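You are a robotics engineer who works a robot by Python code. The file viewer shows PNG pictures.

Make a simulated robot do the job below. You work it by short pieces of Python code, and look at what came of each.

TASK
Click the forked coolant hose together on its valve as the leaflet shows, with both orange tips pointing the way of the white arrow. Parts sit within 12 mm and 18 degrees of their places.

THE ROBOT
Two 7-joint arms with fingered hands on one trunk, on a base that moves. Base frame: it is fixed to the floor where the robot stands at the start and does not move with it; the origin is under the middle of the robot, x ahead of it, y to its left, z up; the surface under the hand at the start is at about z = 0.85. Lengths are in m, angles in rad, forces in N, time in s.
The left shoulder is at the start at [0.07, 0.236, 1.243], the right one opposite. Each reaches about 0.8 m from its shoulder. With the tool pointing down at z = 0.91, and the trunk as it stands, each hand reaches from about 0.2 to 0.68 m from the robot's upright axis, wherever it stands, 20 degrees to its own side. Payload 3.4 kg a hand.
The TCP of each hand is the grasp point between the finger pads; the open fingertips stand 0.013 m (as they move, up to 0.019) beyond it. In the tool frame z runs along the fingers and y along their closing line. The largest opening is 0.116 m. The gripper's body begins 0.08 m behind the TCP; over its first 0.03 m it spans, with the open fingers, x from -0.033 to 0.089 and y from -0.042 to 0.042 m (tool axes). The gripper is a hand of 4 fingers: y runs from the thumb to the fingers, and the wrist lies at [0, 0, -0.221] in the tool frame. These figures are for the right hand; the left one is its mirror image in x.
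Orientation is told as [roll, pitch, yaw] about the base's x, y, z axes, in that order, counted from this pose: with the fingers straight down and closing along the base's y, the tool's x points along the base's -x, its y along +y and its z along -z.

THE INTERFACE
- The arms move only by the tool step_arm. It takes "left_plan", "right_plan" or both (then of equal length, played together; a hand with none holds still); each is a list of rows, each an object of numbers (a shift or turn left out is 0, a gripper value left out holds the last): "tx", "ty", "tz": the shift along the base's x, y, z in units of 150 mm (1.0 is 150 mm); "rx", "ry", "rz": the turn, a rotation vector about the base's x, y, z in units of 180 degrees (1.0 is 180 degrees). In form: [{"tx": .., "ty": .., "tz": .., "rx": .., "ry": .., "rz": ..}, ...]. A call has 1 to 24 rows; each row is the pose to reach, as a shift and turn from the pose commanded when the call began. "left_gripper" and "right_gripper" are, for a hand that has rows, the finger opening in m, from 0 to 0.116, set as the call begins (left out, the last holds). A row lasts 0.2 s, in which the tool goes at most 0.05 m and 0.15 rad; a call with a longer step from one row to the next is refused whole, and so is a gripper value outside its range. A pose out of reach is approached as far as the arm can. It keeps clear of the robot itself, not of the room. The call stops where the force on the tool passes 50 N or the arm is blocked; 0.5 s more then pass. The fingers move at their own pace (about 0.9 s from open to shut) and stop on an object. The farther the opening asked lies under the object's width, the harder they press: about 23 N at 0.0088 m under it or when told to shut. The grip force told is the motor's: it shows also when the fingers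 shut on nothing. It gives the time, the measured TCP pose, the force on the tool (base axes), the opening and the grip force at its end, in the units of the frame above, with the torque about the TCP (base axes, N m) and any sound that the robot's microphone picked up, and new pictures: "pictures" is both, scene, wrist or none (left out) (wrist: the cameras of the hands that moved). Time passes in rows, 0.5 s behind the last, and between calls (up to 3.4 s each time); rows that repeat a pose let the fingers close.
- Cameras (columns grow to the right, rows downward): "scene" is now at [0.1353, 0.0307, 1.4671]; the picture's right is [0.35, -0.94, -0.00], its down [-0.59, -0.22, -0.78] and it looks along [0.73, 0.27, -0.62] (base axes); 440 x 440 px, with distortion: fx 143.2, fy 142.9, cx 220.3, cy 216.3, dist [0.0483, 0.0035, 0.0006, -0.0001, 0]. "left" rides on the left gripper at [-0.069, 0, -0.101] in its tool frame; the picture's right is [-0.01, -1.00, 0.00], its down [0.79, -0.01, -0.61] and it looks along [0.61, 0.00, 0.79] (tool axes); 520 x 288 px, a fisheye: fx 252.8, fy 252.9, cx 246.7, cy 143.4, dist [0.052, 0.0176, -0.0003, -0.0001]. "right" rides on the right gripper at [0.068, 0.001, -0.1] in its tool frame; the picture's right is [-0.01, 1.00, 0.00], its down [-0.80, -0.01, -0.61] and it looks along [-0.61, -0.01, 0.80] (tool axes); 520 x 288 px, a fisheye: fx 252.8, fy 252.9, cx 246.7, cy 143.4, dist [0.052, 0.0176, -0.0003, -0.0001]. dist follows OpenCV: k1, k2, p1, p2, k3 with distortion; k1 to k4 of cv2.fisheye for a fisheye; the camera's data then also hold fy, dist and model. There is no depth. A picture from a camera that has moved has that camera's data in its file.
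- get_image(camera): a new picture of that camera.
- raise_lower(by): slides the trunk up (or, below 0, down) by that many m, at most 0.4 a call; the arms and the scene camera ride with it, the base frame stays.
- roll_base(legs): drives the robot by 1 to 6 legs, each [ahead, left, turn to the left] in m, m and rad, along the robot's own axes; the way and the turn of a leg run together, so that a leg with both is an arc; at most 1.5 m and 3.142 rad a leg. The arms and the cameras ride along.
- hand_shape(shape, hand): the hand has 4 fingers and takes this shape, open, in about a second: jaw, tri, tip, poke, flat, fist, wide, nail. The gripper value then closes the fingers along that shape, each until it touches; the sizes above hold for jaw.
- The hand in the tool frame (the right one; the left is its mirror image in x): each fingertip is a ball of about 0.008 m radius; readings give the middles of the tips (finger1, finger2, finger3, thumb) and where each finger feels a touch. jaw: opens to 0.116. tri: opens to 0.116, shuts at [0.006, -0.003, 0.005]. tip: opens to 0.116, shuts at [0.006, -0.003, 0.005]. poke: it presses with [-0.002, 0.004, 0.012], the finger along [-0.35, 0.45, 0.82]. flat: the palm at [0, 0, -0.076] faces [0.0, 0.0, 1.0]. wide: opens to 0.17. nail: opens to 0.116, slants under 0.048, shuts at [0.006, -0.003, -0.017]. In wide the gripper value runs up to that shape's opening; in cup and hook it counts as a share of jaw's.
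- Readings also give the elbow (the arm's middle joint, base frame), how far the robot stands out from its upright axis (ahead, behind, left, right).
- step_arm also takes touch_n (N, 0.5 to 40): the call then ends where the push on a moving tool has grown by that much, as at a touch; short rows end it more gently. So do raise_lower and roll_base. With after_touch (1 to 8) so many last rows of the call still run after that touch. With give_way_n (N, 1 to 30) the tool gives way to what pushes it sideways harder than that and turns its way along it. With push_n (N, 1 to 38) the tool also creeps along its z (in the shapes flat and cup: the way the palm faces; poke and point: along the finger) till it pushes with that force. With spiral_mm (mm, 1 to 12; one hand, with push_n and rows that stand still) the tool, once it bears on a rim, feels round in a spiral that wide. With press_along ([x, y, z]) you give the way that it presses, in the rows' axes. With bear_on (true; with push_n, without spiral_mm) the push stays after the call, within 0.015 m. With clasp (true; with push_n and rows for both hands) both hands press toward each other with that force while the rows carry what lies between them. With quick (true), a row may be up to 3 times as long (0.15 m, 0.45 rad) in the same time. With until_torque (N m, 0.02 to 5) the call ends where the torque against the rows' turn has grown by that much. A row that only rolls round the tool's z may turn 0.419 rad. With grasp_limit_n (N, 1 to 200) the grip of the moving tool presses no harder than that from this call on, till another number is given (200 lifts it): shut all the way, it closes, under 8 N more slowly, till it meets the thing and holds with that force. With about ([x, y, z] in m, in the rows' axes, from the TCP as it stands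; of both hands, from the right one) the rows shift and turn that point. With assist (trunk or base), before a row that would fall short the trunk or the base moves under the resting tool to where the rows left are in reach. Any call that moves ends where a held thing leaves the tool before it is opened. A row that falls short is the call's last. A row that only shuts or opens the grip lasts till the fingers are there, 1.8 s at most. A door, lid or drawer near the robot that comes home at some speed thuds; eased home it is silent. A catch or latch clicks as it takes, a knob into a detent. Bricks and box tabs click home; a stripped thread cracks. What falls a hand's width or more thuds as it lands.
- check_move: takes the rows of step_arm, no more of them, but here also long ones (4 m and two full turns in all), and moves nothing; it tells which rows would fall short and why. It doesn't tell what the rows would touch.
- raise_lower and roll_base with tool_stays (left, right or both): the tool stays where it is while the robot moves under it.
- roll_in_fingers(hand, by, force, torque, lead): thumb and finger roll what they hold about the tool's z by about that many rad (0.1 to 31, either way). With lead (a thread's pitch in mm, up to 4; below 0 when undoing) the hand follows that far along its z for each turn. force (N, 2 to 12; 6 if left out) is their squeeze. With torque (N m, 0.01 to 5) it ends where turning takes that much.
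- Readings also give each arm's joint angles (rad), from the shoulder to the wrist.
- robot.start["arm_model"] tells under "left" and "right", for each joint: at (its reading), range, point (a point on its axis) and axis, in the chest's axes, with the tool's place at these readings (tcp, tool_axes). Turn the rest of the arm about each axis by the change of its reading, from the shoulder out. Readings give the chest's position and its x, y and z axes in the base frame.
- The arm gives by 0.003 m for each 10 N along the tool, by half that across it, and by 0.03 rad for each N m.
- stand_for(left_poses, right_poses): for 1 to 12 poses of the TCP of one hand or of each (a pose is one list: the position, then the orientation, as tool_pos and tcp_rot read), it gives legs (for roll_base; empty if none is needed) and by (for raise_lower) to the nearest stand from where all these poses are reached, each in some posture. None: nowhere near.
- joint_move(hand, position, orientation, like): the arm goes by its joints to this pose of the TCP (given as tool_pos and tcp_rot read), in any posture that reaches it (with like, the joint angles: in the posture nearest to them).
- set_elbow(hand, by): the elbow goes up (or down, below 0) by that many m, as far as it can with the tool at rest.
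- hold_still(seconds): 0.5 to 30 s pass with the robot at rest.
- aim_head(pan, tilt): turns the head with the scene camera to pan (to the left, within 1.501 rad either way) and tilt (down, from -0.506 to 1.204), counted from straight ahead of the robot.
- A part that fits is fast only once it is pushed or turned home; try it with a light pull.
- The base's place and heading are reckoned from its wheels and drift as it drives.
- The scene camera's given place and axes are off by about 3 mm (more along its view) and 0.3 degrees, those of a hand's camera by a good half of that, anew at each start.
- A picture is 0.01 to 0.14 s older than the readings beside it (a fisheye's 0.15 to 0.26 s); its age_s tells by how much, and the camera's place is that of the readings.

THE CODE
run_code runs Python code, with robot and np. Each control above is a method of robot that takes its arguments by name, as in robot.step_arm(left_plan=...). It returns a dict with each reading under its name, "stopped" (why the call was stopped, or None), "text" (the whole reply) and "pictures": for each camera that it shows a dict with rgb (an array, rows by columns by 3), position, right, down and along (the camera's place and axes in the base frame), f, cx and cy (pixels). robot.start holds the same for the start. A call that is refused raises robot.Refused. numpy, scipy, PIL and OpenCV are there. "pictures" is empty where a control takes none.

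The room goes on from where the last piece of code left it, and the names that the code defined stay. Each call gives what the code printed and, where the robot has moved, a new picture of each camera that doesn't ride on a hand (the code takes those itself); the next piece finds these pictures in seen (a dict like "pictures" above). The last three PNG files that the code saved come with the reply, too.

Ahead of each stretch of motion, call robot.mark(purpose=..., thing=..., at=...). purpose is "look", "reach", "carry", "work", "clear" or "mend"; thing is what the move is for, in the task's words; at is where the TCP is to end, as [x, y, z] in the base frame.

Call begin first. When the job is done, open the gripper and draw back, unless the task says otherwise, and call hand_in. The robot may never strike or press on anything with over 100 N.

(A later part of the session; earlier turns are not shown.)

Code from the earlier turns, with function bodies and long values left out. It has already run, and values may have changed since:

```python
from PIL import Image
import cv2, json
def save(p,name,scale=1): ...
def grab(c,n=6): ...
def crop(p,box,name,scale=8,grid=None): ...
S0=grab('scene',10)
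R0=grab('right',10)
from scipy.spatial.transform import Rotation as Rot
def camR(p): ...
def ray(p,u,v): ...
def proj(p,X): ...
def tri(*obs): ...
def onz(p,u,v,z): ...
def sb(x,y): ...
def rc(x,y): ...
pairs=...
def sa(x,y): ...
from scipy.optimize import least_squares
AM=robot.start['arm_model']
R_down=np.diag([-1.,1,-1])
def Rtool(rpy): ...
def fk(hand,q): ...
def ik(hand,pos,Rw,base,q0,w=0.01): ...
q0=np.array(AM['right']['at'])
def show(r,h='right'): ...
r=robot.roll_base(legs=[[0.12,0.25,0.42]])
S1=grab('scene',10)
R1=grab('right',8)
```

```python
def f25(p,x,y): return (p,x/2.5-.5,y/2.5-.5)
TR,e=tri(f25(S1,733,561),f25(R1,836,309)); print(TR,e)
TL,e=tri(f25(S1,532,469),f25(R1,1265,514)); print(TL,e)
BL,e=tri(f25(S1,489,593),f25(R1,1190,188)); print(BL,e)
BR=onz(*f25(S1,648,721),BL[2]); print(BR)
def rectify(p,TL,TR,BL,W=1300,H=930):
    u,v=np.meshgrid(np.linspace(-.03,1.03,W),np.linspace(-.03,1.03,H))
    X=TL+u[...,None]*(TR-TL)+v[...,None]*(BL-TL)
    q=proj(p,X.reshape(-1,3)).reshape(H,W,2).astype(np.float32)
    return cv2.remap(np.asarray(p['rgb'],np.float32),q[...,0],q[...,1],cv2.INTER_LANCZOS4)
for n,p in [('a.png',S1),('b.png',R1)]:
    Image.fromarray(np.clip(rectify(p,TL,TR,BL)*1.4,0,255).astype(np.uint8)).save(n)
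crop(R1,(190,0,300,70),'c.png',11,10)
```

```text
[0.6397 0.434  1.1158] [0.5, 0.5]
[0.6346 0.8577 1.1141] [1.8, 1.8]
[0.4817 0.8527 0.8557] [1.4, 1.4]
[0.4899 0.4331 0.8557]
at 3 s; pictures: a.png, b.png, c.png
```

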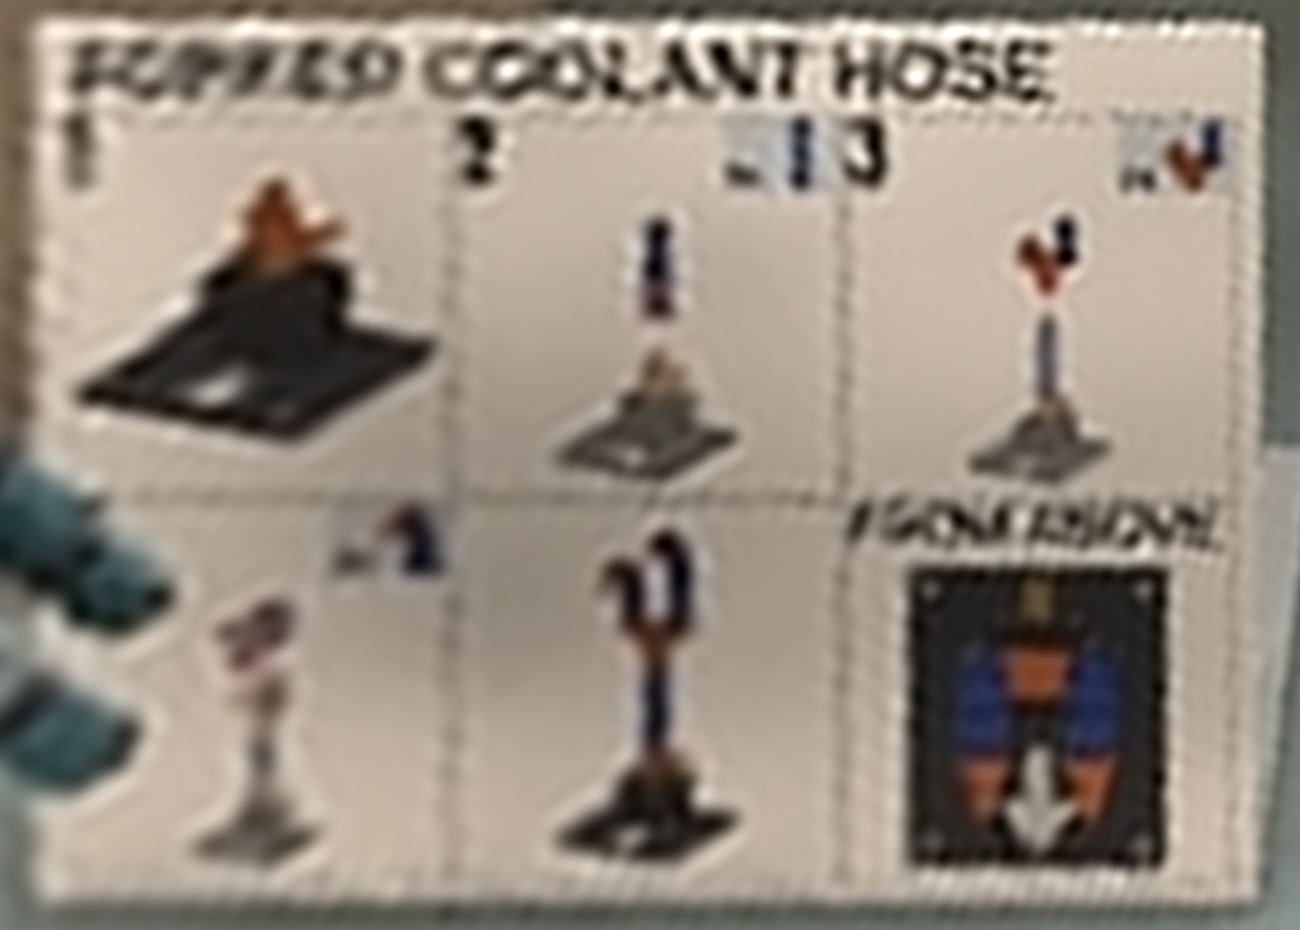

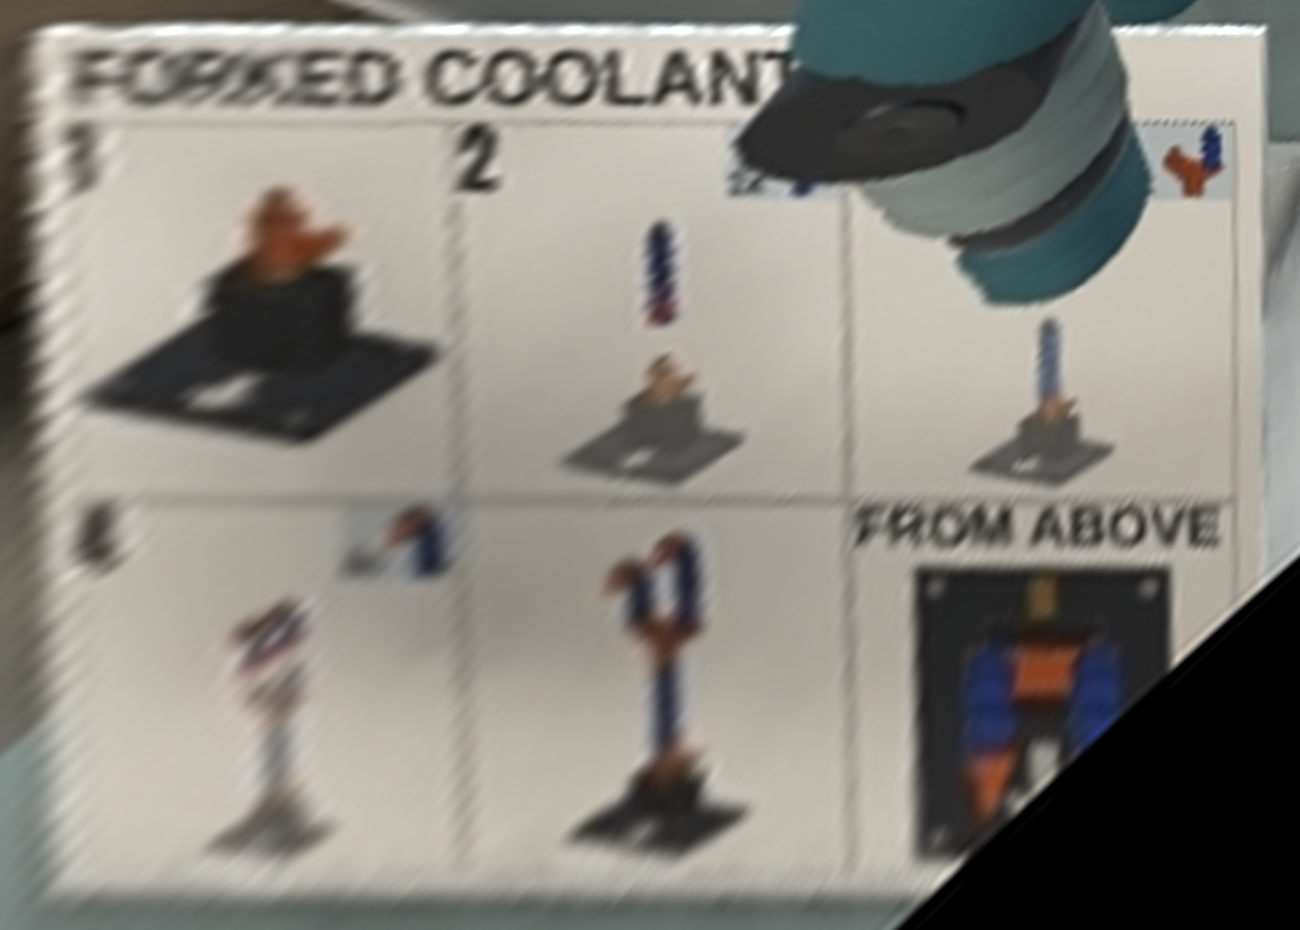

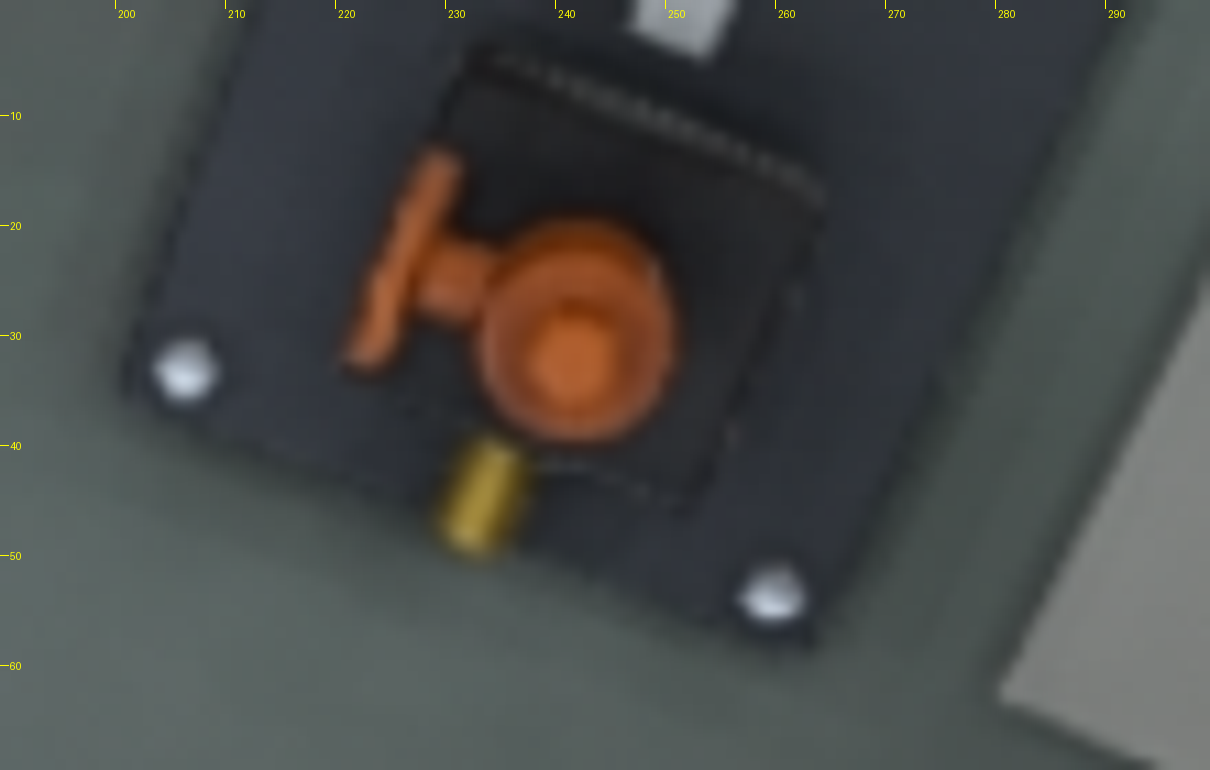

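```python
crop(S1,(270,250,330,315),'a.png',14,10)
robot.mark(purpose='reach',thing='straight hose piece',at=[0.592,0.009,0.94])
r=robot.hand_shape(shape='tri',hand='right')
print(r['text'])
p=grab('right',2); crop(p,(0,0,520,288),'b.png',2,20)
```

```text
t: 3.6
left_tool_pos: [0.3642, 0.7104, 1.1346]
left_tcp_rot: [-0.002, 0.003, 0.422]
left_contact_force: [0.0, 0.0, -0.4]
left_moment: [0.01, -0.01, 0.0]
left_width: 0.1161
left_finger_force: 0.0
left_shape: jaw
left_fingertips: [[-0.0196, 0.0666, 0.0048], [0.0186, 0.0664, 0.0049], [0.0181, -0.0668, 0.0053], [-0.0191, -0.0657, 0.0053]]
left_joint angles: [1.445, 1.026, -1.061, 1.806, 1.602, -1.976, 2.342]
left_elbow: [0.088, 0.7755, 1.2354]
right_tool_pos: [0.6259, 0.3454, 1.1985]
right_tcp_rot: [-0.001, 0.002, 0.42]
right_contact_force: [-1.3, 0.4, 0.0]
right_moment: [0.03, 0.02, 0.01]
right_width: 0.1157
right_finger_force: 0.1
right_shape: tri
right_fingertips: [[0.0192, 0.0666, 0.0052], [-0.0195, 0.0662, 0.0054], [-0.019, -0.0659, 0.0051], [0.0191, -0.0657, 0.006]]
right_joint angles: [1.916, 0.464, -1.546, 1.176, -1.349, 1.85, 2.318]
right_elbow: [0.482, 0.0855, 1.3307]
trunk travel left (down, up): [-0.75, 0.19]
robot x, y, heading: [0.0635, 0.2593, 0.423]
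stands out: [0.598, 0.263, 0.531, 0.398]
chest position: [0.0651, 0.2673, 1.243]
chest axes: [[0.9127, 0.4087, -0.0031], [-0.4087, 0.9127, -0.0007], [0.0026, 0.0019, 1.0]]
head pan, tilt: [0.354, 0.67]
at 4 s; pictures: scene, a.png, b.png
```

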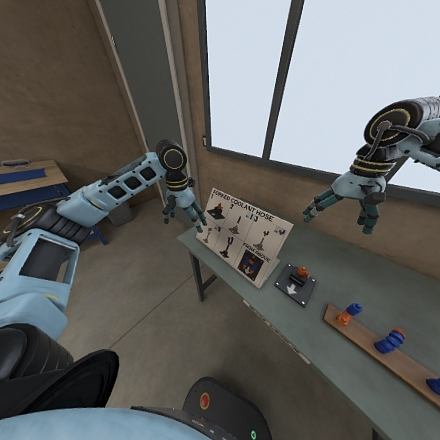

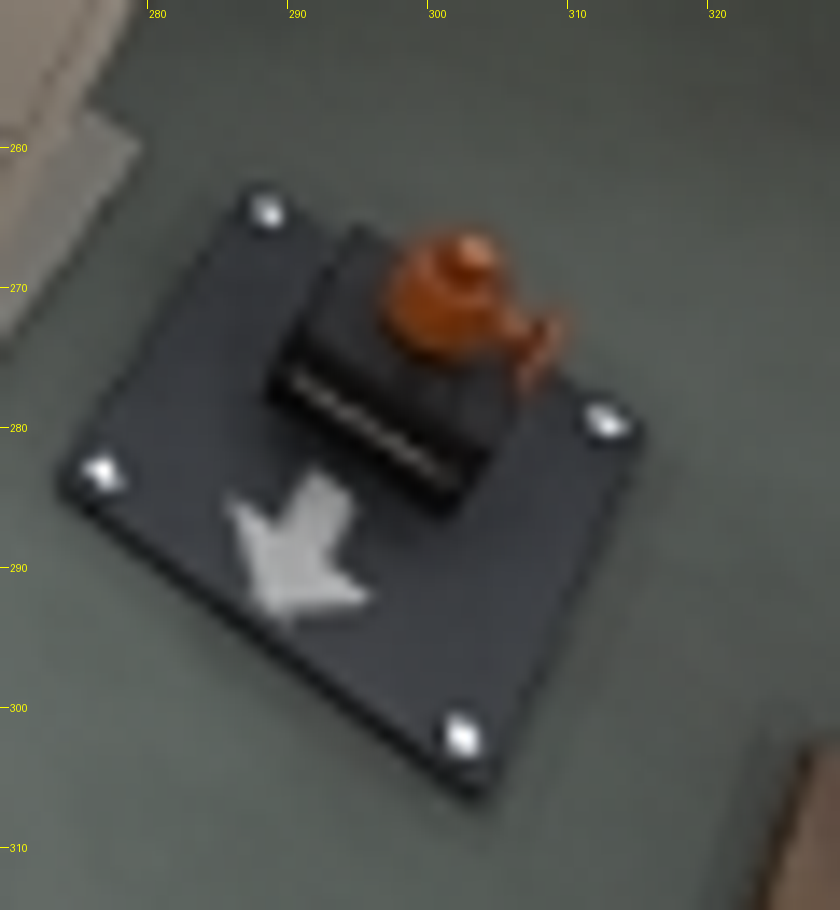

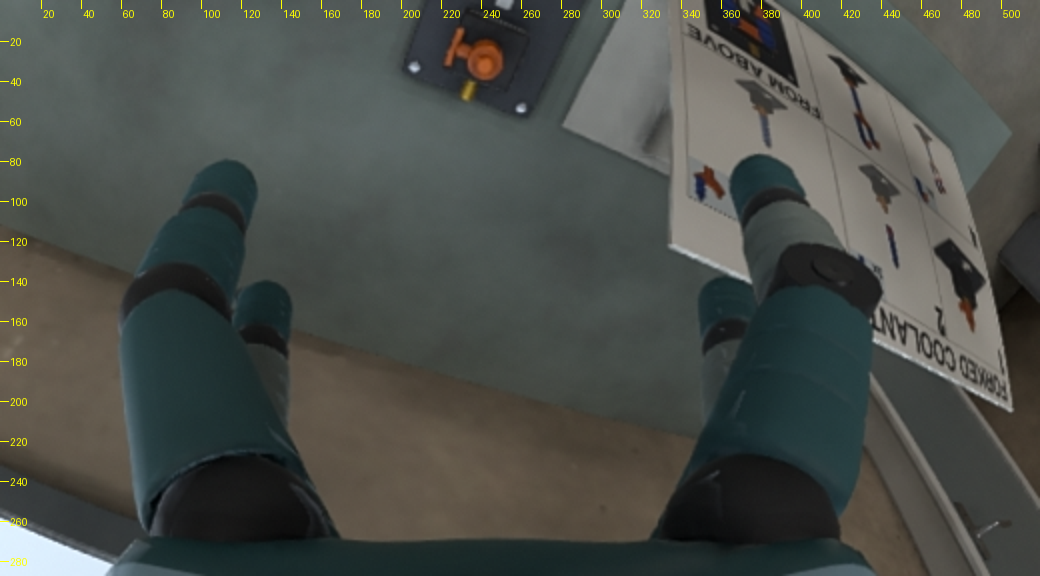

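```python
last=r
def pose(r,h='right'): return np.array(r[h+'_tool_pos'],float), Rot.from_euler('xyz',r[h+'_tcp_rot'])
def rows_to(p0,R0_,wps,step=0.04,astep=0.13,ease=True,nmin=1):
    # wps: list of (pos, Rot); polyline resampled with easing
    P_=[np.array(p0)]+[np.array(w[0],float) for w in wps]; Rs=[R0_]+[w[1] for w in wps]
    L=[max(np.linalg.norm(P_[i+1]-P_[i])/step,(Rs[i+1]*Rs[i].inv()).magnitude()/astep,1e-6) for i in range(len(wps))]
    C=np.r_[0,np.cumsum(L)]; T=C[-1]
    n=max(nmin,int(np.ceil(T))+(1 if ease and T>2 else 0))
    w=np.ones(n)
    if ease and n>2: w[0]=w[-1]=0.5
    s=np.cumsum(w)/w.sum()*T
    rows=[]
    for x in s:
        i=min(np.searchsorted(C,x,side='left')-1,len(wps)-1); i=max(i,0); a=(x-C[i])/L[i]
        p=P_[i]+a*(P_[i+1]-P_[i]); R=Rot.from_rotvec(a*(Rs[i+1]*Rs[i].inv()).as_rotvec())*Rs[i]
        d=(p-p0)/0.15; rv=(R*R0_.inv()).as_rotvec()/np.pi
        rows.append(dict(tx=float(d[0]),ty=float(d[1]),tz=float(d[2]),rx=float(rv[0]),ry=float(rv[1]),rz=float(rv[2])))
    return rows
def Y(deg): return Rot.from_euler('z',np.radians(deg))
def go(wps,grip=None,step=0.04,astep=0.13,hold=0,ease=True,nmin=1,dry=False,**kw):
    global last
    p0,R0_=pose(last)
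    rows=rows_to(p0,R0_,wps,step,astep,ease,nmin); rows+= [rows[-1]]*hold
    if dry: 
        print(len(rows)); return robot.check_move(right_plan=rows)
    if grip is not None: kw['right_gripper']=grip
    last=robot.step_arm(right_plan=rows,**kw)
    brief(last)
    return last
def brief(r):
    for l in r['text'].split('\n'):
        if not l.startswith(('left_','trunk','robot x','stands','chest axes','head','right_shape','right_elbow')): print(l)
print(go([((0.575,0.19,1.08),Y(14))],dry=True)['text'])
go([((0.575,0.19,1.08),Y(14))],grip=0.05)
R2=grab('right',6); crop(R2,(0,0,520,288),'a.png',2.6,20)
```

```text
7
every row is in reach
right fingertips at the last pose, as now bent (base frame): [[0.539, 0.248, 1.075], [0.576, 0.257, 1.075], [0.608, 0.129, 1.075], [0.571, 0.119, 1.075]]
t: 6.3
right_tool_pos: [0.5723, 0.1872, 1.0787]
right_tcp_rot: [0.0, -0.006, 0.246]
right_contact_force: [0.1, 0.3, 0.3]
right_moment: [0.01, 0.0, 0.03]
right_width: 0.0498
right_finger_force: 0.0
right_fingertips: [[0.0186, 0.032, 0.0051], [-0.0193, 0.0324, 0.0045], [-0.0189, -0.0332, 0.0058], [0.0192, -0.0319, 0.0044]]
right_joint angles: [1.763, 1.164, -1.606, 1.97, -1.45, 1.667, 2.555]
right joints allow a turn about the tool's z of: [0.349, -5.411]
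chest position: [0.0663, 0.265, 1.2434]
at 6 s; pictures: scene, a.png
```

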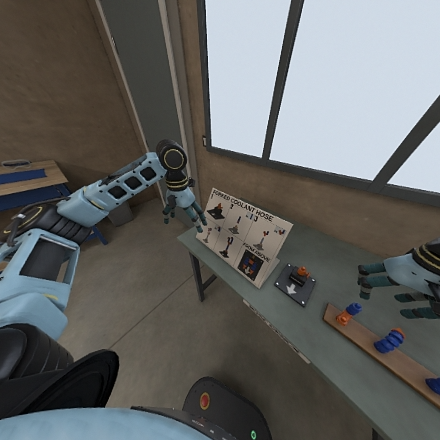

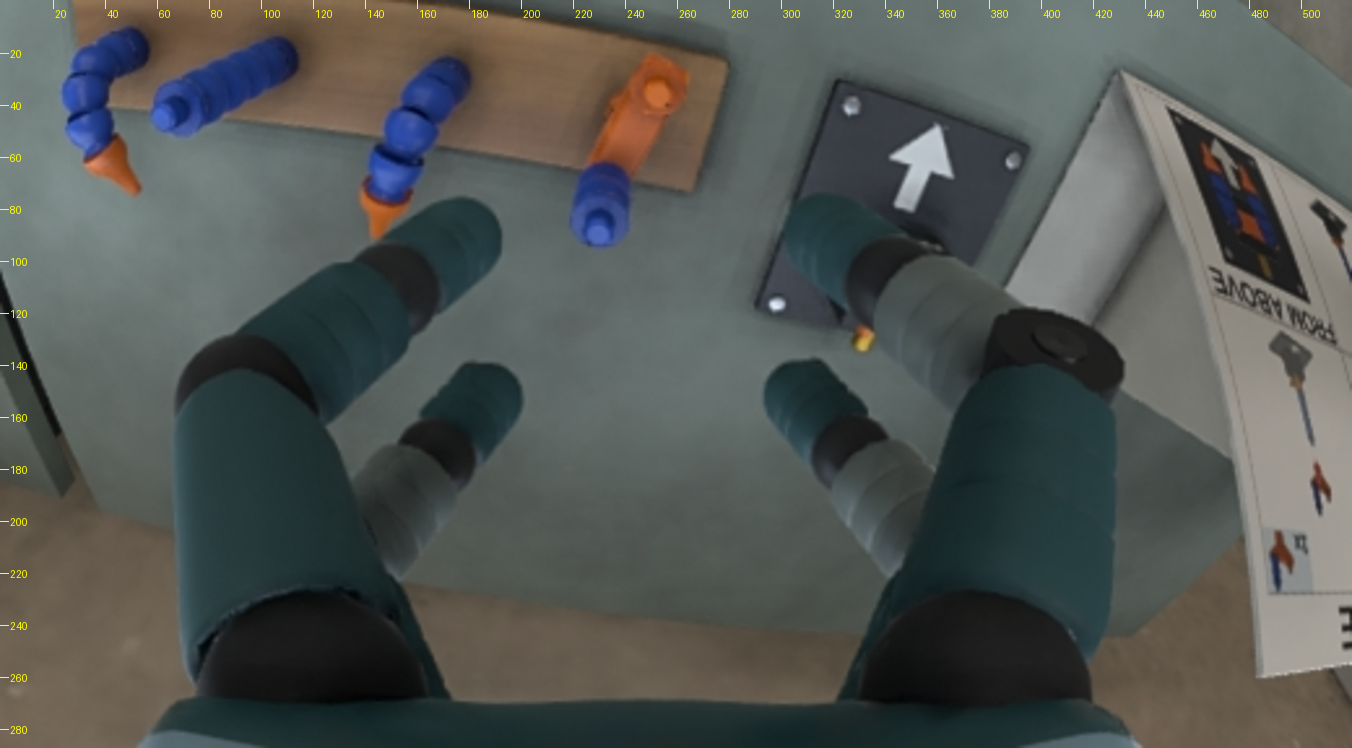

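```python
R2=grab('right',10); S2=grab('scene',10)
crop(R2,(10,0,130,85),'a.png',10,10)
crop(R2,(125,10,290,105),'b.png',8,10)
crop(S2,(315,290,440,400),'c.png',9,10)
print({k:v for k,v in R2.items() if k!='rgb'})
```

```text
{'position': array([0.5062, 0.1728, 1.1806]), 'right': array([-0.235 ,  0.972 , -0.0002]), 'down': array([0.7692, 0.1862, 0.6114]), 'along': array([ 0.5943,  0.1435, -0.7914]), 'f': 252.8, 'cx': 246.7, 'cy': 143.4, 'fy': 252.9, 'dist': array([ 0.052 ,  0.0176, -0.0003, -0.0001]), 'model': 'fisheye', 'age_s': 0.196}
at 6 s; pictures: a.png, b.png, c.png
```

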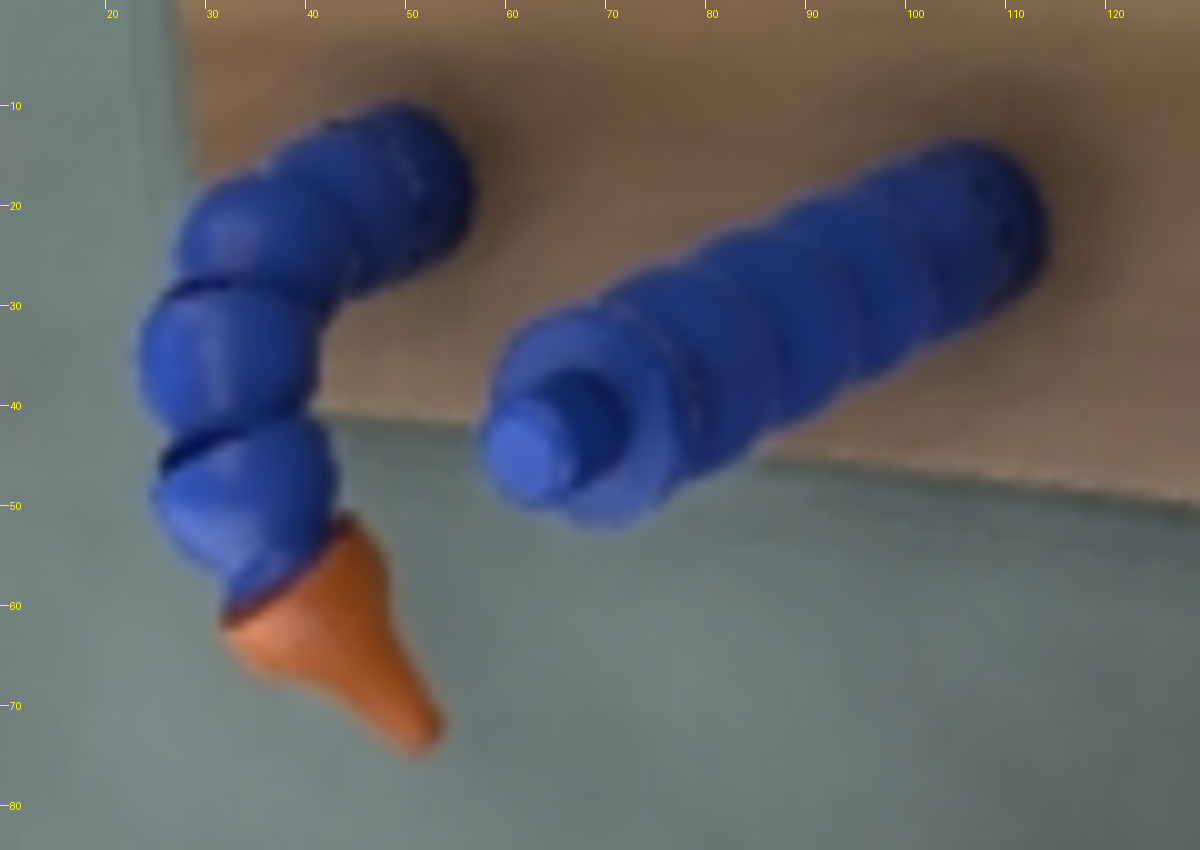

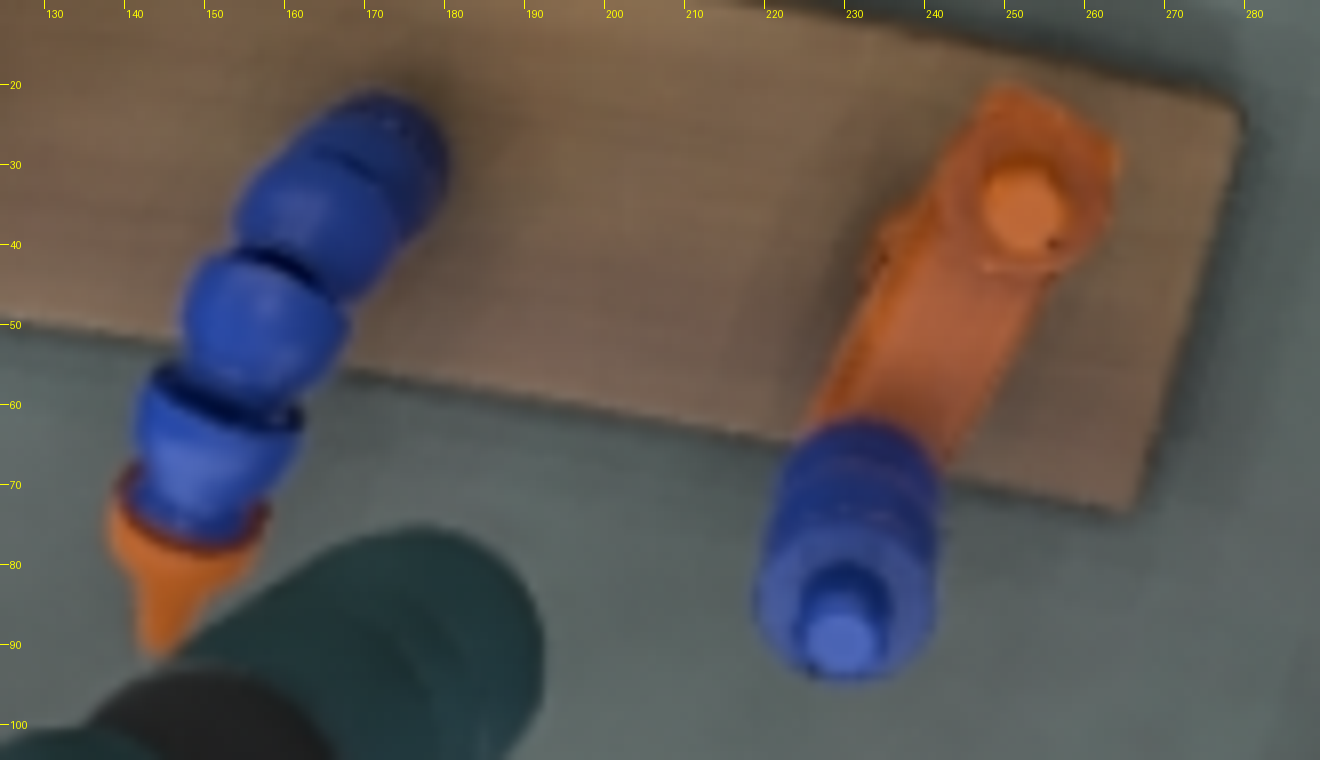

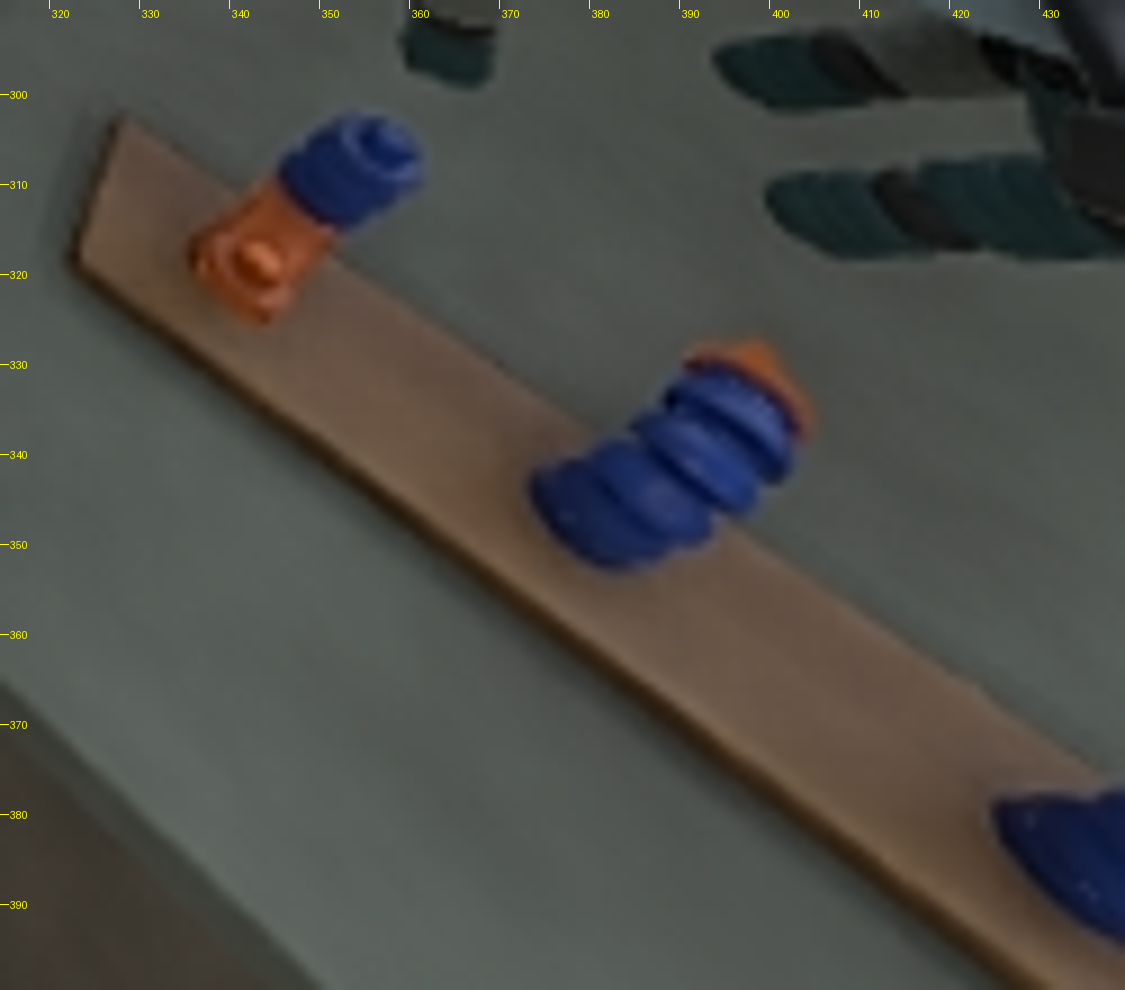

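```python
def C(p,box,s): return lambda x,y:(p,box[0]+x/s-.5,box[1]+y/s-.5)
r2a=C(R2,(10,0),10); r2b=C(R2,(125,10),8); s2=C(S2,(315,290),9); r1c=C(R1,(190,0),11); s1a=C(S1,(270,250),14); r2f=C(R2,(0,0),2.6)
for k,v in {
 'fork long':(r2b(840,642),s2(385,148)),'fork long R0':(r2b(840,642),rc(1015,402)),
 'fork short':(r2b(1025,210),s2(262,260)),'fork short R0':(r2b(1025,210),rc(1019,226)),
 'straight top':(r2a(522,450),rc(559,303)),
 'bentR tip':(r2a(428,742),rc(277,430)),
 'bentR base':(r2a(400,185),rc(172,192)),
 'bentL base':(r2b(380,158),rc(692,215)),
 'bentL tip':(r2b(160,650),s2(760,348)),
 'straight base':(r2a(965,230),rc(445,200)),
 'board nl':(r2b(1240,108),s2(76,255)),'board fl':(r2b(1133,512),s2(123,117)),
 'valve stud':(r1c(572,358),s1a(474,250)),
 'valve stud R0':(r1c(572,358),rc(1283,481)),
 'screw fr':(r1c(186,371),s1a(604,420),r2f(777,304)),'screw fl':(r1c(773,596),s1a(268,212)),
 'screw nr':(s1a(462,736),r2f(851,105)),'screw nl':(s1a(102,472),r2f(1013,160)),
 'arrow tip':(s1a(274,618),r2f(939,122)),'arrow tail':(s1a(334,480),r2f(903,209)),
}.items(): print(k,*tri(*v))
def width(a,b,X):
    o,d1=ray(*a); o,d2=ray(*b); return np.linalg.norm(np.array(X)-o)*np.arccos(d1@d2)
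print('long arm dia',width(r2b(755,600),r2b(937,600),(0.615,0.184,0.94)))
print('stud dia',width(r2b(803,640),r2b(880,640),(0.615,0.184,0.952)))
print('straight dia',width(r2a(570,312),r2a(630,522),(0.593,0.009,0.95)))
print('fork thick',width(r2b(985,88),r2b(1122,152),(0.565,0.195,0.895)))
print('bent dia',width(r2b(183,320),r2b(348,325),(0.605,0.095,0.92)))
print('valve dia',width(r1c(474,345),r1c(678,345),(0.635,0.34,0.935)))
print('valve stud dia',width(r1c(527,358),r1c(618,358),(0.635,0.34,0.95)))
```

```text
fork long [0.6134 0.1798 0.9535] [2.8, 2.8]
fork long R0 [0.6142 0.1816 0.9557] [0.4, 0.4]
fork short [0.5641 0.192  0.9236] [1.3, 1.3]
fork short R0 [0.5665 0.1934 0.9189] [0.5, 0.5]
straight top [0.5929 0.0089 0.9649] [0.3, 0.3]
bentR tip [ 0.6552 -0.0505  0.9143] [0.6, 0.6]
bentR base [ 0.594  -0.0807  0.8699] [0.2, 0.2]
bentL base [0.5898 0.0985 0.8696] [0.4, 0.4]
bentL tip [0.6521 0.0827 0.9217] [2.3, 2.3]
straight base [0.5928 0.009  0.8692] [0.1, 0.1]
board nl [0.5532 0.224  0.8706] [0.5, 0.5]
board fl [0.6195 0.2252 0.8728] [1.4, 1.4]
valve stud [0.6369 0.3398 0.9466] [0.2, 0.2]
valve stud R0 [0.6362 0.3397 0.9465] [0.7, 0.7]
screw fr [0.677  0.2914 0.8663] [1.3, 0.1, 1.4]
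screw fl [0.6773 0.3908 0.8632] [1.0, 1.0]
screw nr [0.5572 0.289  0.8661] [0.5, 0.5]
screw nl [0.556  0.3891 0.8642] [0.1, 0.1]
arrow tip [0.5505 0.3364 0.8669] [0.6, 0.6]
arrow tail [0.6022 0.3398 0.8644] [0.3, 0.3]
long arm dia 0.023484301272756174
stud dia 0.009545660279475626
straight dia 0.022445014050195316
fork thick 0.020854959864535047
bent dia 0.02245313517169582
valve dia 0.026131373199101235
valve stud dia 0.011207604595787133
at 6 s; pictures: none, as the robot has not moved
```

```python
def toolframe(r,h='right'):
    p,R=pose(r,h); return p,R.as_matrix()@R_down
def onplane(ob,P0,n):
    o,d=ray(*ob); n=np.array(n,float); return o+d*((np.array(P0)-o)@n)/(d@n)
tp,tR=toolframe(last)
print('cam in tool',tR.T@(R2['position']-tp))
for k,xy,xx in [('tip',(462,237),.019),('dip',(395,285),.019),('pip',(245,395),.019),('pip out',(176,395),.019),('mcp',(290,670),.019),('tipR',(825,235),.019),('pipR',(1055,370),.019),('pipR out',(1124,370),.019),('far tip',(490,393),-.019),('far dip',(437,450),-.019),('far tipR',(795,392),-.019)]:
    X=onplane(r2f(*xy),tp+tR@[xx,0,0],tR[:,0]); print(k,tR.T@(X-tp))
print(tR.T@(np.array([0,0,0])), proj(R2,[tp+tR@np.array(t) for t in last['right_fingertips']])*2.6)
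# nozzle centreline (bentR)
B=np.array([0.594,-0.0807,0.868]); a=np.arctan2(-0.0505+0.0807,0.6552-0.594); print(np.degrees(a))
for k,ob0,ob2 in [('s1',rc(183,212),r2a(345,208)),('s2',rc(193,228),r2a(265,245)),('s3',rc(216,278),r2a(230,352)),('s4',rc(239,338),r2a(245,478)),('or',rc(257,378),r2a(305,585)),('tip',rc(277,430),r2a(428,742))]:
    X,e=tri(ob0,ob2); d=X-B; print(k,X,e,'rad',round(np.hypot(d[0],d[1]),4),'h',round(d[2],4),'ang',round(np.degrees(np.arctan2(d[1],d[0])),1))
```

```text
cam in tool [ 0.067   0.0021 -0.1023]
tip [ 0.019  -0.0299  0.0004]
dip [ 0.019 -0.037 -0.016]
pip [ 0.019  -0.0498 -0.0433]
pip out [ 0.019  -0.0614 -0.0433]
mcp [ 0.019  -0.0277 -0.0797]
tipR [0.019  0.0334 0.0001]
pipR [ 0.019   0.0574 -0.0391]
pipR out [ 0.019   0.0696 -0.0392]
far tip [-0.019  -0.031   0.0042]
far dip [-0.019  -0.0384 -0.0133]
far tipR [-0.019   0.0334  0.0039]
[0. 0. 0.] [[809.6348 223.6921]
 [788.1819 389.9565]
 [479.9778 386.6534]
 [454.9224 225.641 ]]
26.264682869728453
s1 [ 0.5952 -0.0794  0.8838] [1.5, 1.5] rad 0.0017 h 0.0158 ang 46.8
s2 [ 0.5956 -0.0792  0.9005] [1.2, 1.2] rad 0.0022 h 0.0325 ang 44.0
s3 [ 0.6056 -0.0742  0.9151] [1.7, 1.7] rad 0.0133 h 0.0471 ang 29.3
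s4 [ 0.62   -0.0677  0.9229] [2.7, 2.7] rad 0.0291 h 0.0549 ang 26.7
or [ 0.6332 -0.0609  0.9221] [2.2, 2.2] rad 0.0439 h 0.0541 ang 26.9
tip [ 0.6552 -0.0505  0.9143] [0.6, 0.6] rad 0.0683 h 0.0463 ang 26.2
at 6 s; pictures: none, as the robot has not moved
```

```python
CAM_T=np.array([0.068,0.001,-0.1])
def orth(M):
    u,s,v=np.linalg.svd(M); return u@v
for p_,r_ in [(R0,robot.start),(R2,last)]:
    tp,tR=toolframe(r_); print(tR.T@(p_['position']-tp), (tR.T@camR(p_)).T.round(4).tolist())
def pinch_tcp(P,yaw,x=0.019):
    # TCP such that the tip pair at tool x sits on P (tip centres are 0.005 beyond the TCP)
    R=Y(yaw).as_matrix()@R_down
    return np.array(P)-R@np.array([x,0,0.005])
T=pinch_tcp((0.593,0.009,0.990),14); print(T)
go([(T,Y(14))],grip=0.04)
R3=grab('right',8); crop(R3,(0,0,520,288),'a.png',2.6,20)
print({k:v for k,v in R3.items() if k!='rgb'})
```

```text
[ 0.0668 -0.0001 -0.1018] [[-0.0078, 1.0, -0.0014], [-0.7967, -0.007, -0.6044], [-0.6043, -0.0036, 0.7967]]
[ 0.067   0.0021 -0.1023] [[-0.0088, 1.0, 0.0003], [-0.795, -0.0067, -0.6066], [-0.6066, -0.0055, 0.7951]]
[0.6114 0.0136 0.995 ]
t: 8.1
right_tool_pos: [0.6127, 0.0153, 0.9969]
right_tcp_rot: [-0.001, 0.007, 0.247]
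right_contact_force: [0.5, 0.0, -0.3]
right_moment: [0.0, 0.03, 0.0]
right_width: 0.0413
right_finger_force: 0.0
right_fingertips: [[0.0188, 0.028, 0.0036], [-0.0188, 0.0283, 0.0036], [-0.019, -0.0279, 0.004], [0.0195, -0.0283, 0.0037]]
right_joint angles: [1.583, 1.562, -1.656, 1.843, -1.588, 1.503, 2.026]
right joints allow a turn about the tool's z of: [0.873, -4.887]
chest position: [0.0639, 0.264, 1.2432]
{'position': array([ 0.5472, -0.    ,  1.0981]), 'right': array([-0.2359,  0.9718,  0.0017]), 'down': array([0.776 , 0.1872, 0.6024]), 'along': array([ 0.5851,  0.1434, -0.7982]), 'f': 252.8, 'cx': 246.7, 'cy': 143.4, 'fy': 252.9, 'dist': array([ 0.052 ,  0.0176, -0.0003, -0.0001]), 'model': 'fisheye', 'age_s': 0.196}
at 8 s; pictures: scene, a.png
```

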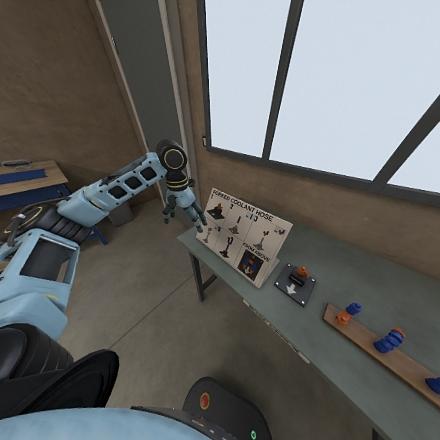

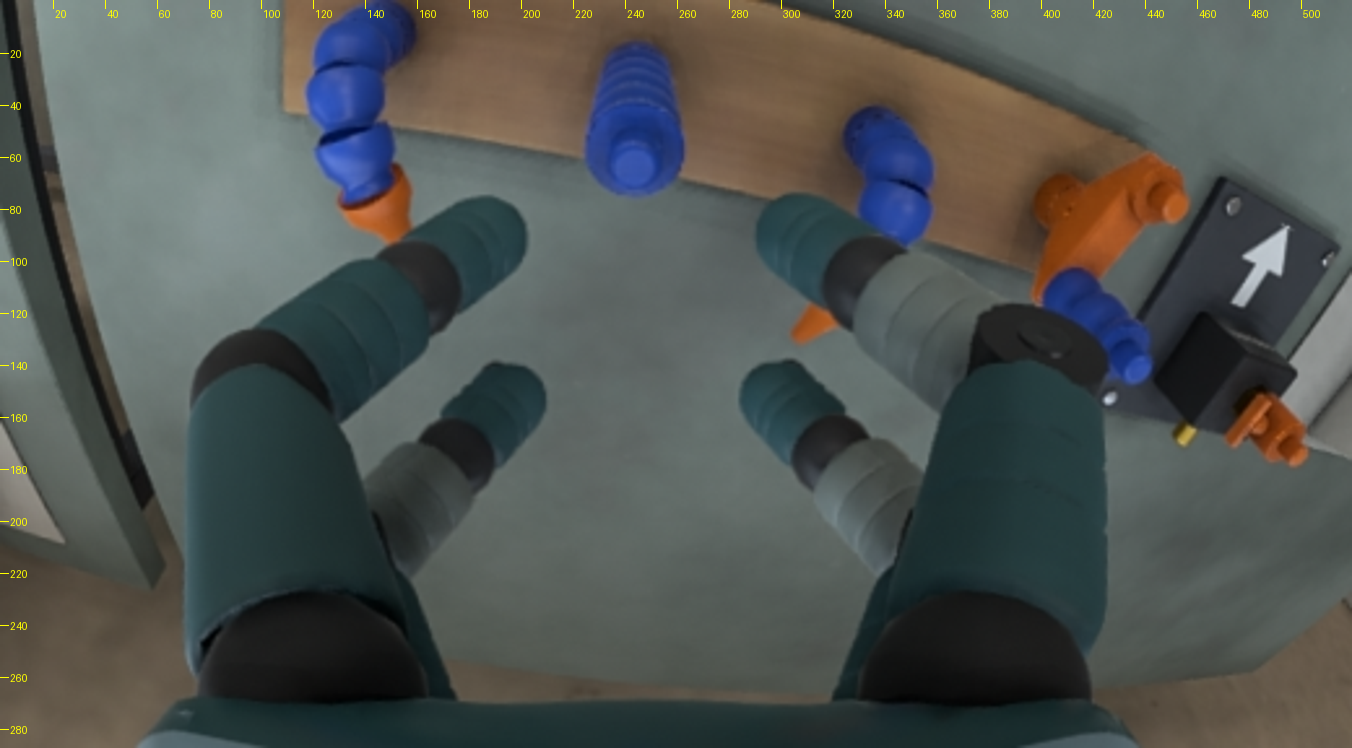

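```python
from PIL import ImageDraw
def circ(C_,r,axis=(0,0,1),n=60):
    a=np.array(axis,float); a/=np.linalg.norm(a); u=np.cross(a,[1,0,0]); u/=np.linalg.norm(u); v=np.cross(a,u)
    t=np.linspace(0,2*np.pi,n); return np.array(C_)+r*(np.cos(t)[:,None]*u+np.sin(t)[:,None]*v)
def overlay(p,box,name,scale,curves,gain=1.0):
    q=dict(p); q['rgb']=np.asarray(p['rgb'])*gain
    im=crop(q,box,name,scale,10); d=ImageDraw.Draw(im)
    for c in curves:
        uv=(proj(p,c)-np.array(box[:2])+.5)*scale
        if len(uv)==1: x,y=uv[0]; d.ellipse([x-2,y-2,x+2,y+2],fill=(255,255,0))
        else: d.line([tuple(x) for x in uv],fill=(255,255,0),width=1)
    im.save(name)
St=np.array([0.593,0.009,0.965])
overlay(R3,(205,5,285,85),'a.png',11,[circ(St,0.005),circ(St-[0,0,0.011],0.0112),circ(St-[0,0,0.097],0.0112)],1.3)
crop(R3,(385,50,515,190),'b.png',8,10)
tp,tR=toolframe(last); print(tR.T@(R3['position']-tp),(tR.T@camR(R3)).T.round(4).tolist())
```

```text
[ 0.068   0.0011 -0.1007] [[-0.0088, 1.0, -0.0028], [-0.794, -0.0088, -0.608], [-0.608, -0.0032, 0.794]]
at 8 s; pictures: a.png, b.png
```

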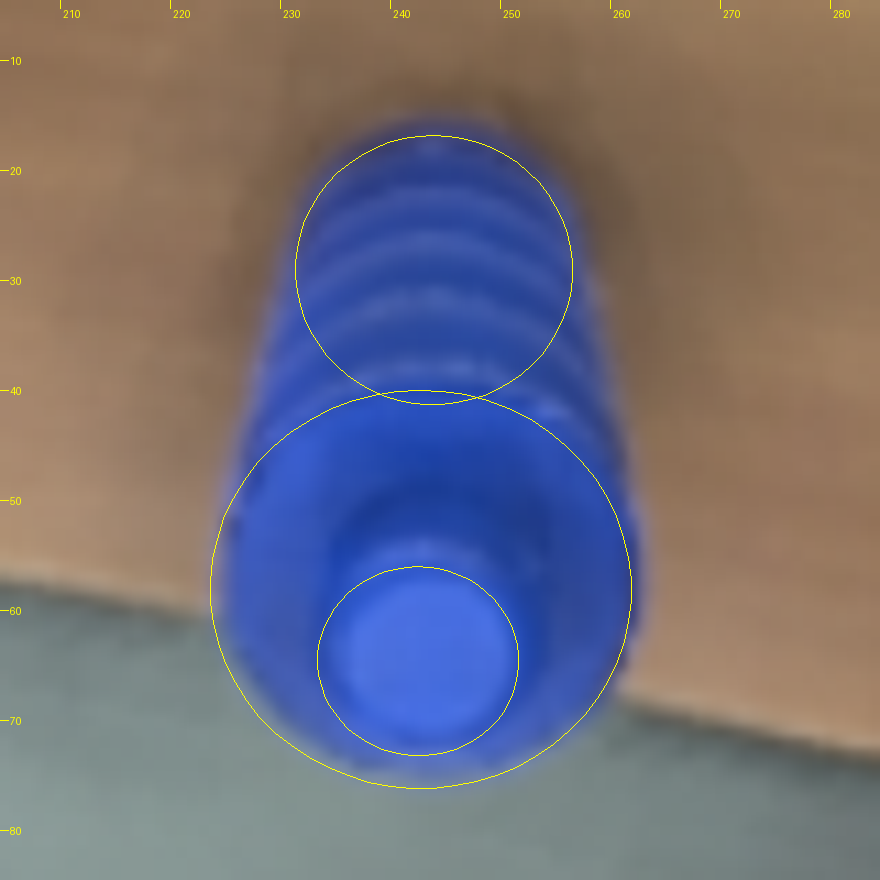

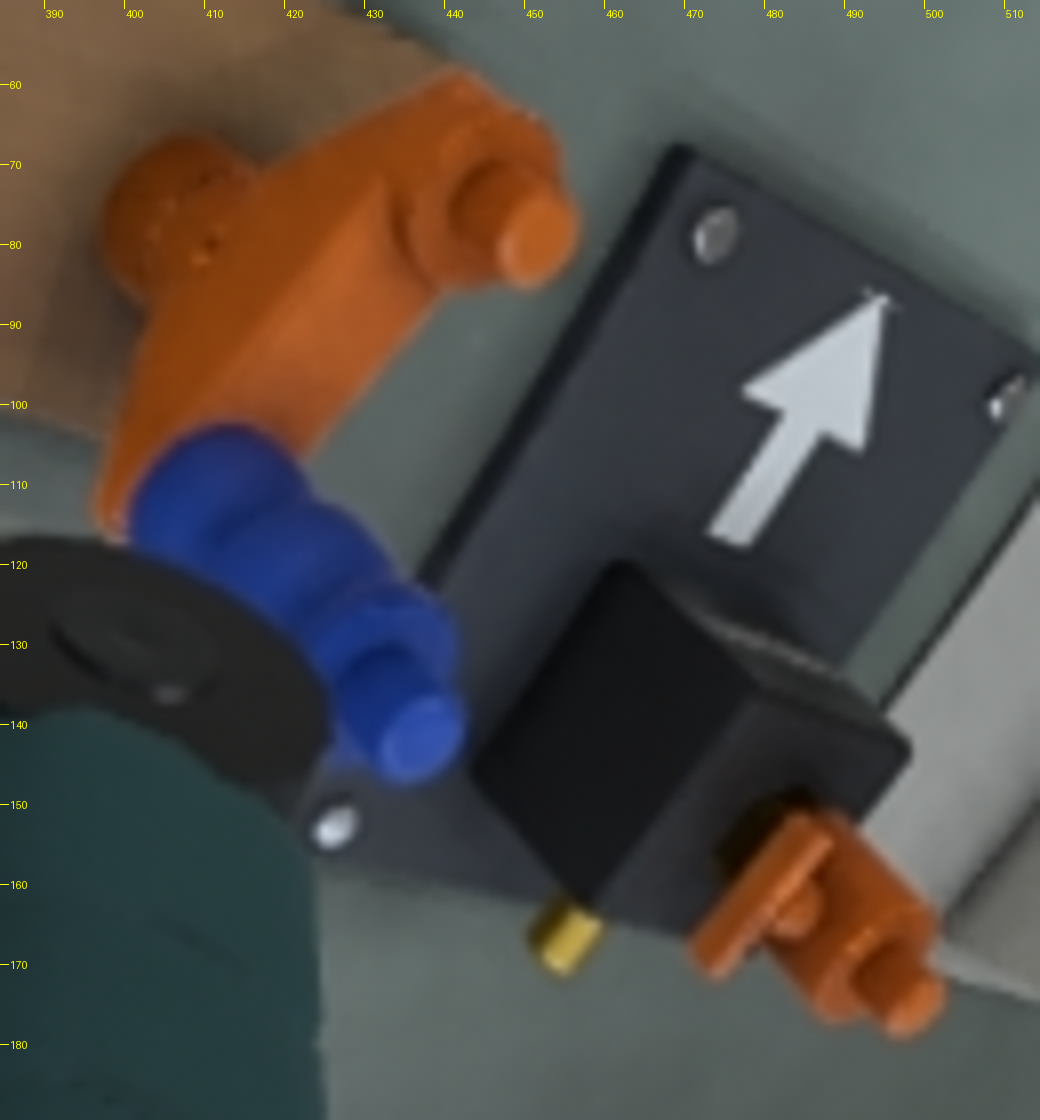

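```python
r3a=C(R3,(205,5),11); r3b=C(R3,(385,50),8)
St,e=tri(r3a(428,657),r2a(522,450)); print(St,e)
print('valve',*tri(r3b(914,1004),r1c(572,358)))
print('long',*tri(r3b(423,738),r2b(840,642)))
print('short',*tri(r3b(537,240),r2b(1025,210)))
print('arrow',*tri(r3b(886,292),r2f(939,122)),*tri(r3b(728,542),r2f(903,209)))
MC=orth(np.array([[-0.0085,1,-0.0013],[-0.7952,-0.0075,-0.6063],[-0.6063,-0.0041,0.7953]]).T)
CAM_T=np.array([0.0676,0.0007,-0.101])
def tool_from_cam(p):
    R=orth(camR(p))@MC.T
    return np.array(p['position'])-R@CAM_T, R
def campose(p):
    t,R=tool_from_cam(p); return t,Rot.from_matrix(R@R_down.T)
print(campose(R3)[0],campose(R3)[1].as_euler('xyz'))
def go(wps,grip=None,step=0.04,astep=0.13,hold=0,ease=True,nmin=1,dry=False,frm=None,**kw):
    global last,CMD
    p0,R0_=frm if frm is not None else CMD
    rows=rows_to(p0,R0_,wps,step,astep,ease,nmin); rows+= [rows[-1]]*hold
    if dry: 
        print(len(rows)); return robot.check_move(right_plan=rows)
    if grip is not None: kw['right_gripper']=grip
    last=robot.step_arm(right_plan=rows,**kw)
    CMD=(np.array(wps[-1][0],float),wps[-1][1])
    if last['stopped'] or 'push_n' in kw: CMD=pose(last)
    brief(last)
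    return last
CMD=(campose(R3)[0],Rot.from_euler('xyz',[0,0.006,np.radians(14)]))
T=pinch_tcp((St[0],St[1],0.896),14); print(T)
go([(T+[0,0,0.06],Y(14))],step=0.03,dry=True)
go([(T+[0,0,0.06],Y(14)),(T,Y(14))],step=0.025)
R4=grab('right',6); crop(R4,(0,0,520,288),'a.png',2.6,20)
print(campose(R4)[0],campose(R4)[1].as_euler('xyz'))
```

```text
[0.5924 0.0094 0.9654] [0.0, 0.0]
valve [0.6365 0.34   0.9432] [1.1, 1.1]
long [0.6141 0.1817 0.9547] [1.0, 1.0]
short [0.5657 0.1934 0.9196] [0.2, 0.2]
arrow [0.5518 0.3402 0.8605] [0.1, 0.1] [0.6029 0.3418 0.8602] [0.3, 0.3]
[0.6124 0.0157 0.9968] [0.0005 0.0049 0.2466]
[0.6109 0.014  0.901 ]
2
t: 9.5
right_tool_pos: [0.6118, 0.0132, 0.8996]
right_tcp_rot: [-0.001, 0.007, 0.245]
right_contact_force: [0.3, 0.3, -0.1]
right_moment: [0.01, -0.02, -0.01]
right_width: 0.0413
right_finger_force: 0.1
right_fingertips: [[0.0188, 0.028, 0.0036], [-0.0188, 0.0283, 0.0036], [-0.019, -0.0279, 0.004], [0.0195, -0.0283, 0.0037]]
right_joint angles: [1.398, 1.494, -1.759, 1.765, -1.656, 1.223, 2.032]
right joints allow a turn about the tool's z of: [0.873, -4.887]
chest position: [0.0639, 0.2638, 1.2432]
[0.6118 0.0125 0.8993] [-0.0009  0.0048  0.246 ]
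at 10 s; pictures: scene, a.png
```

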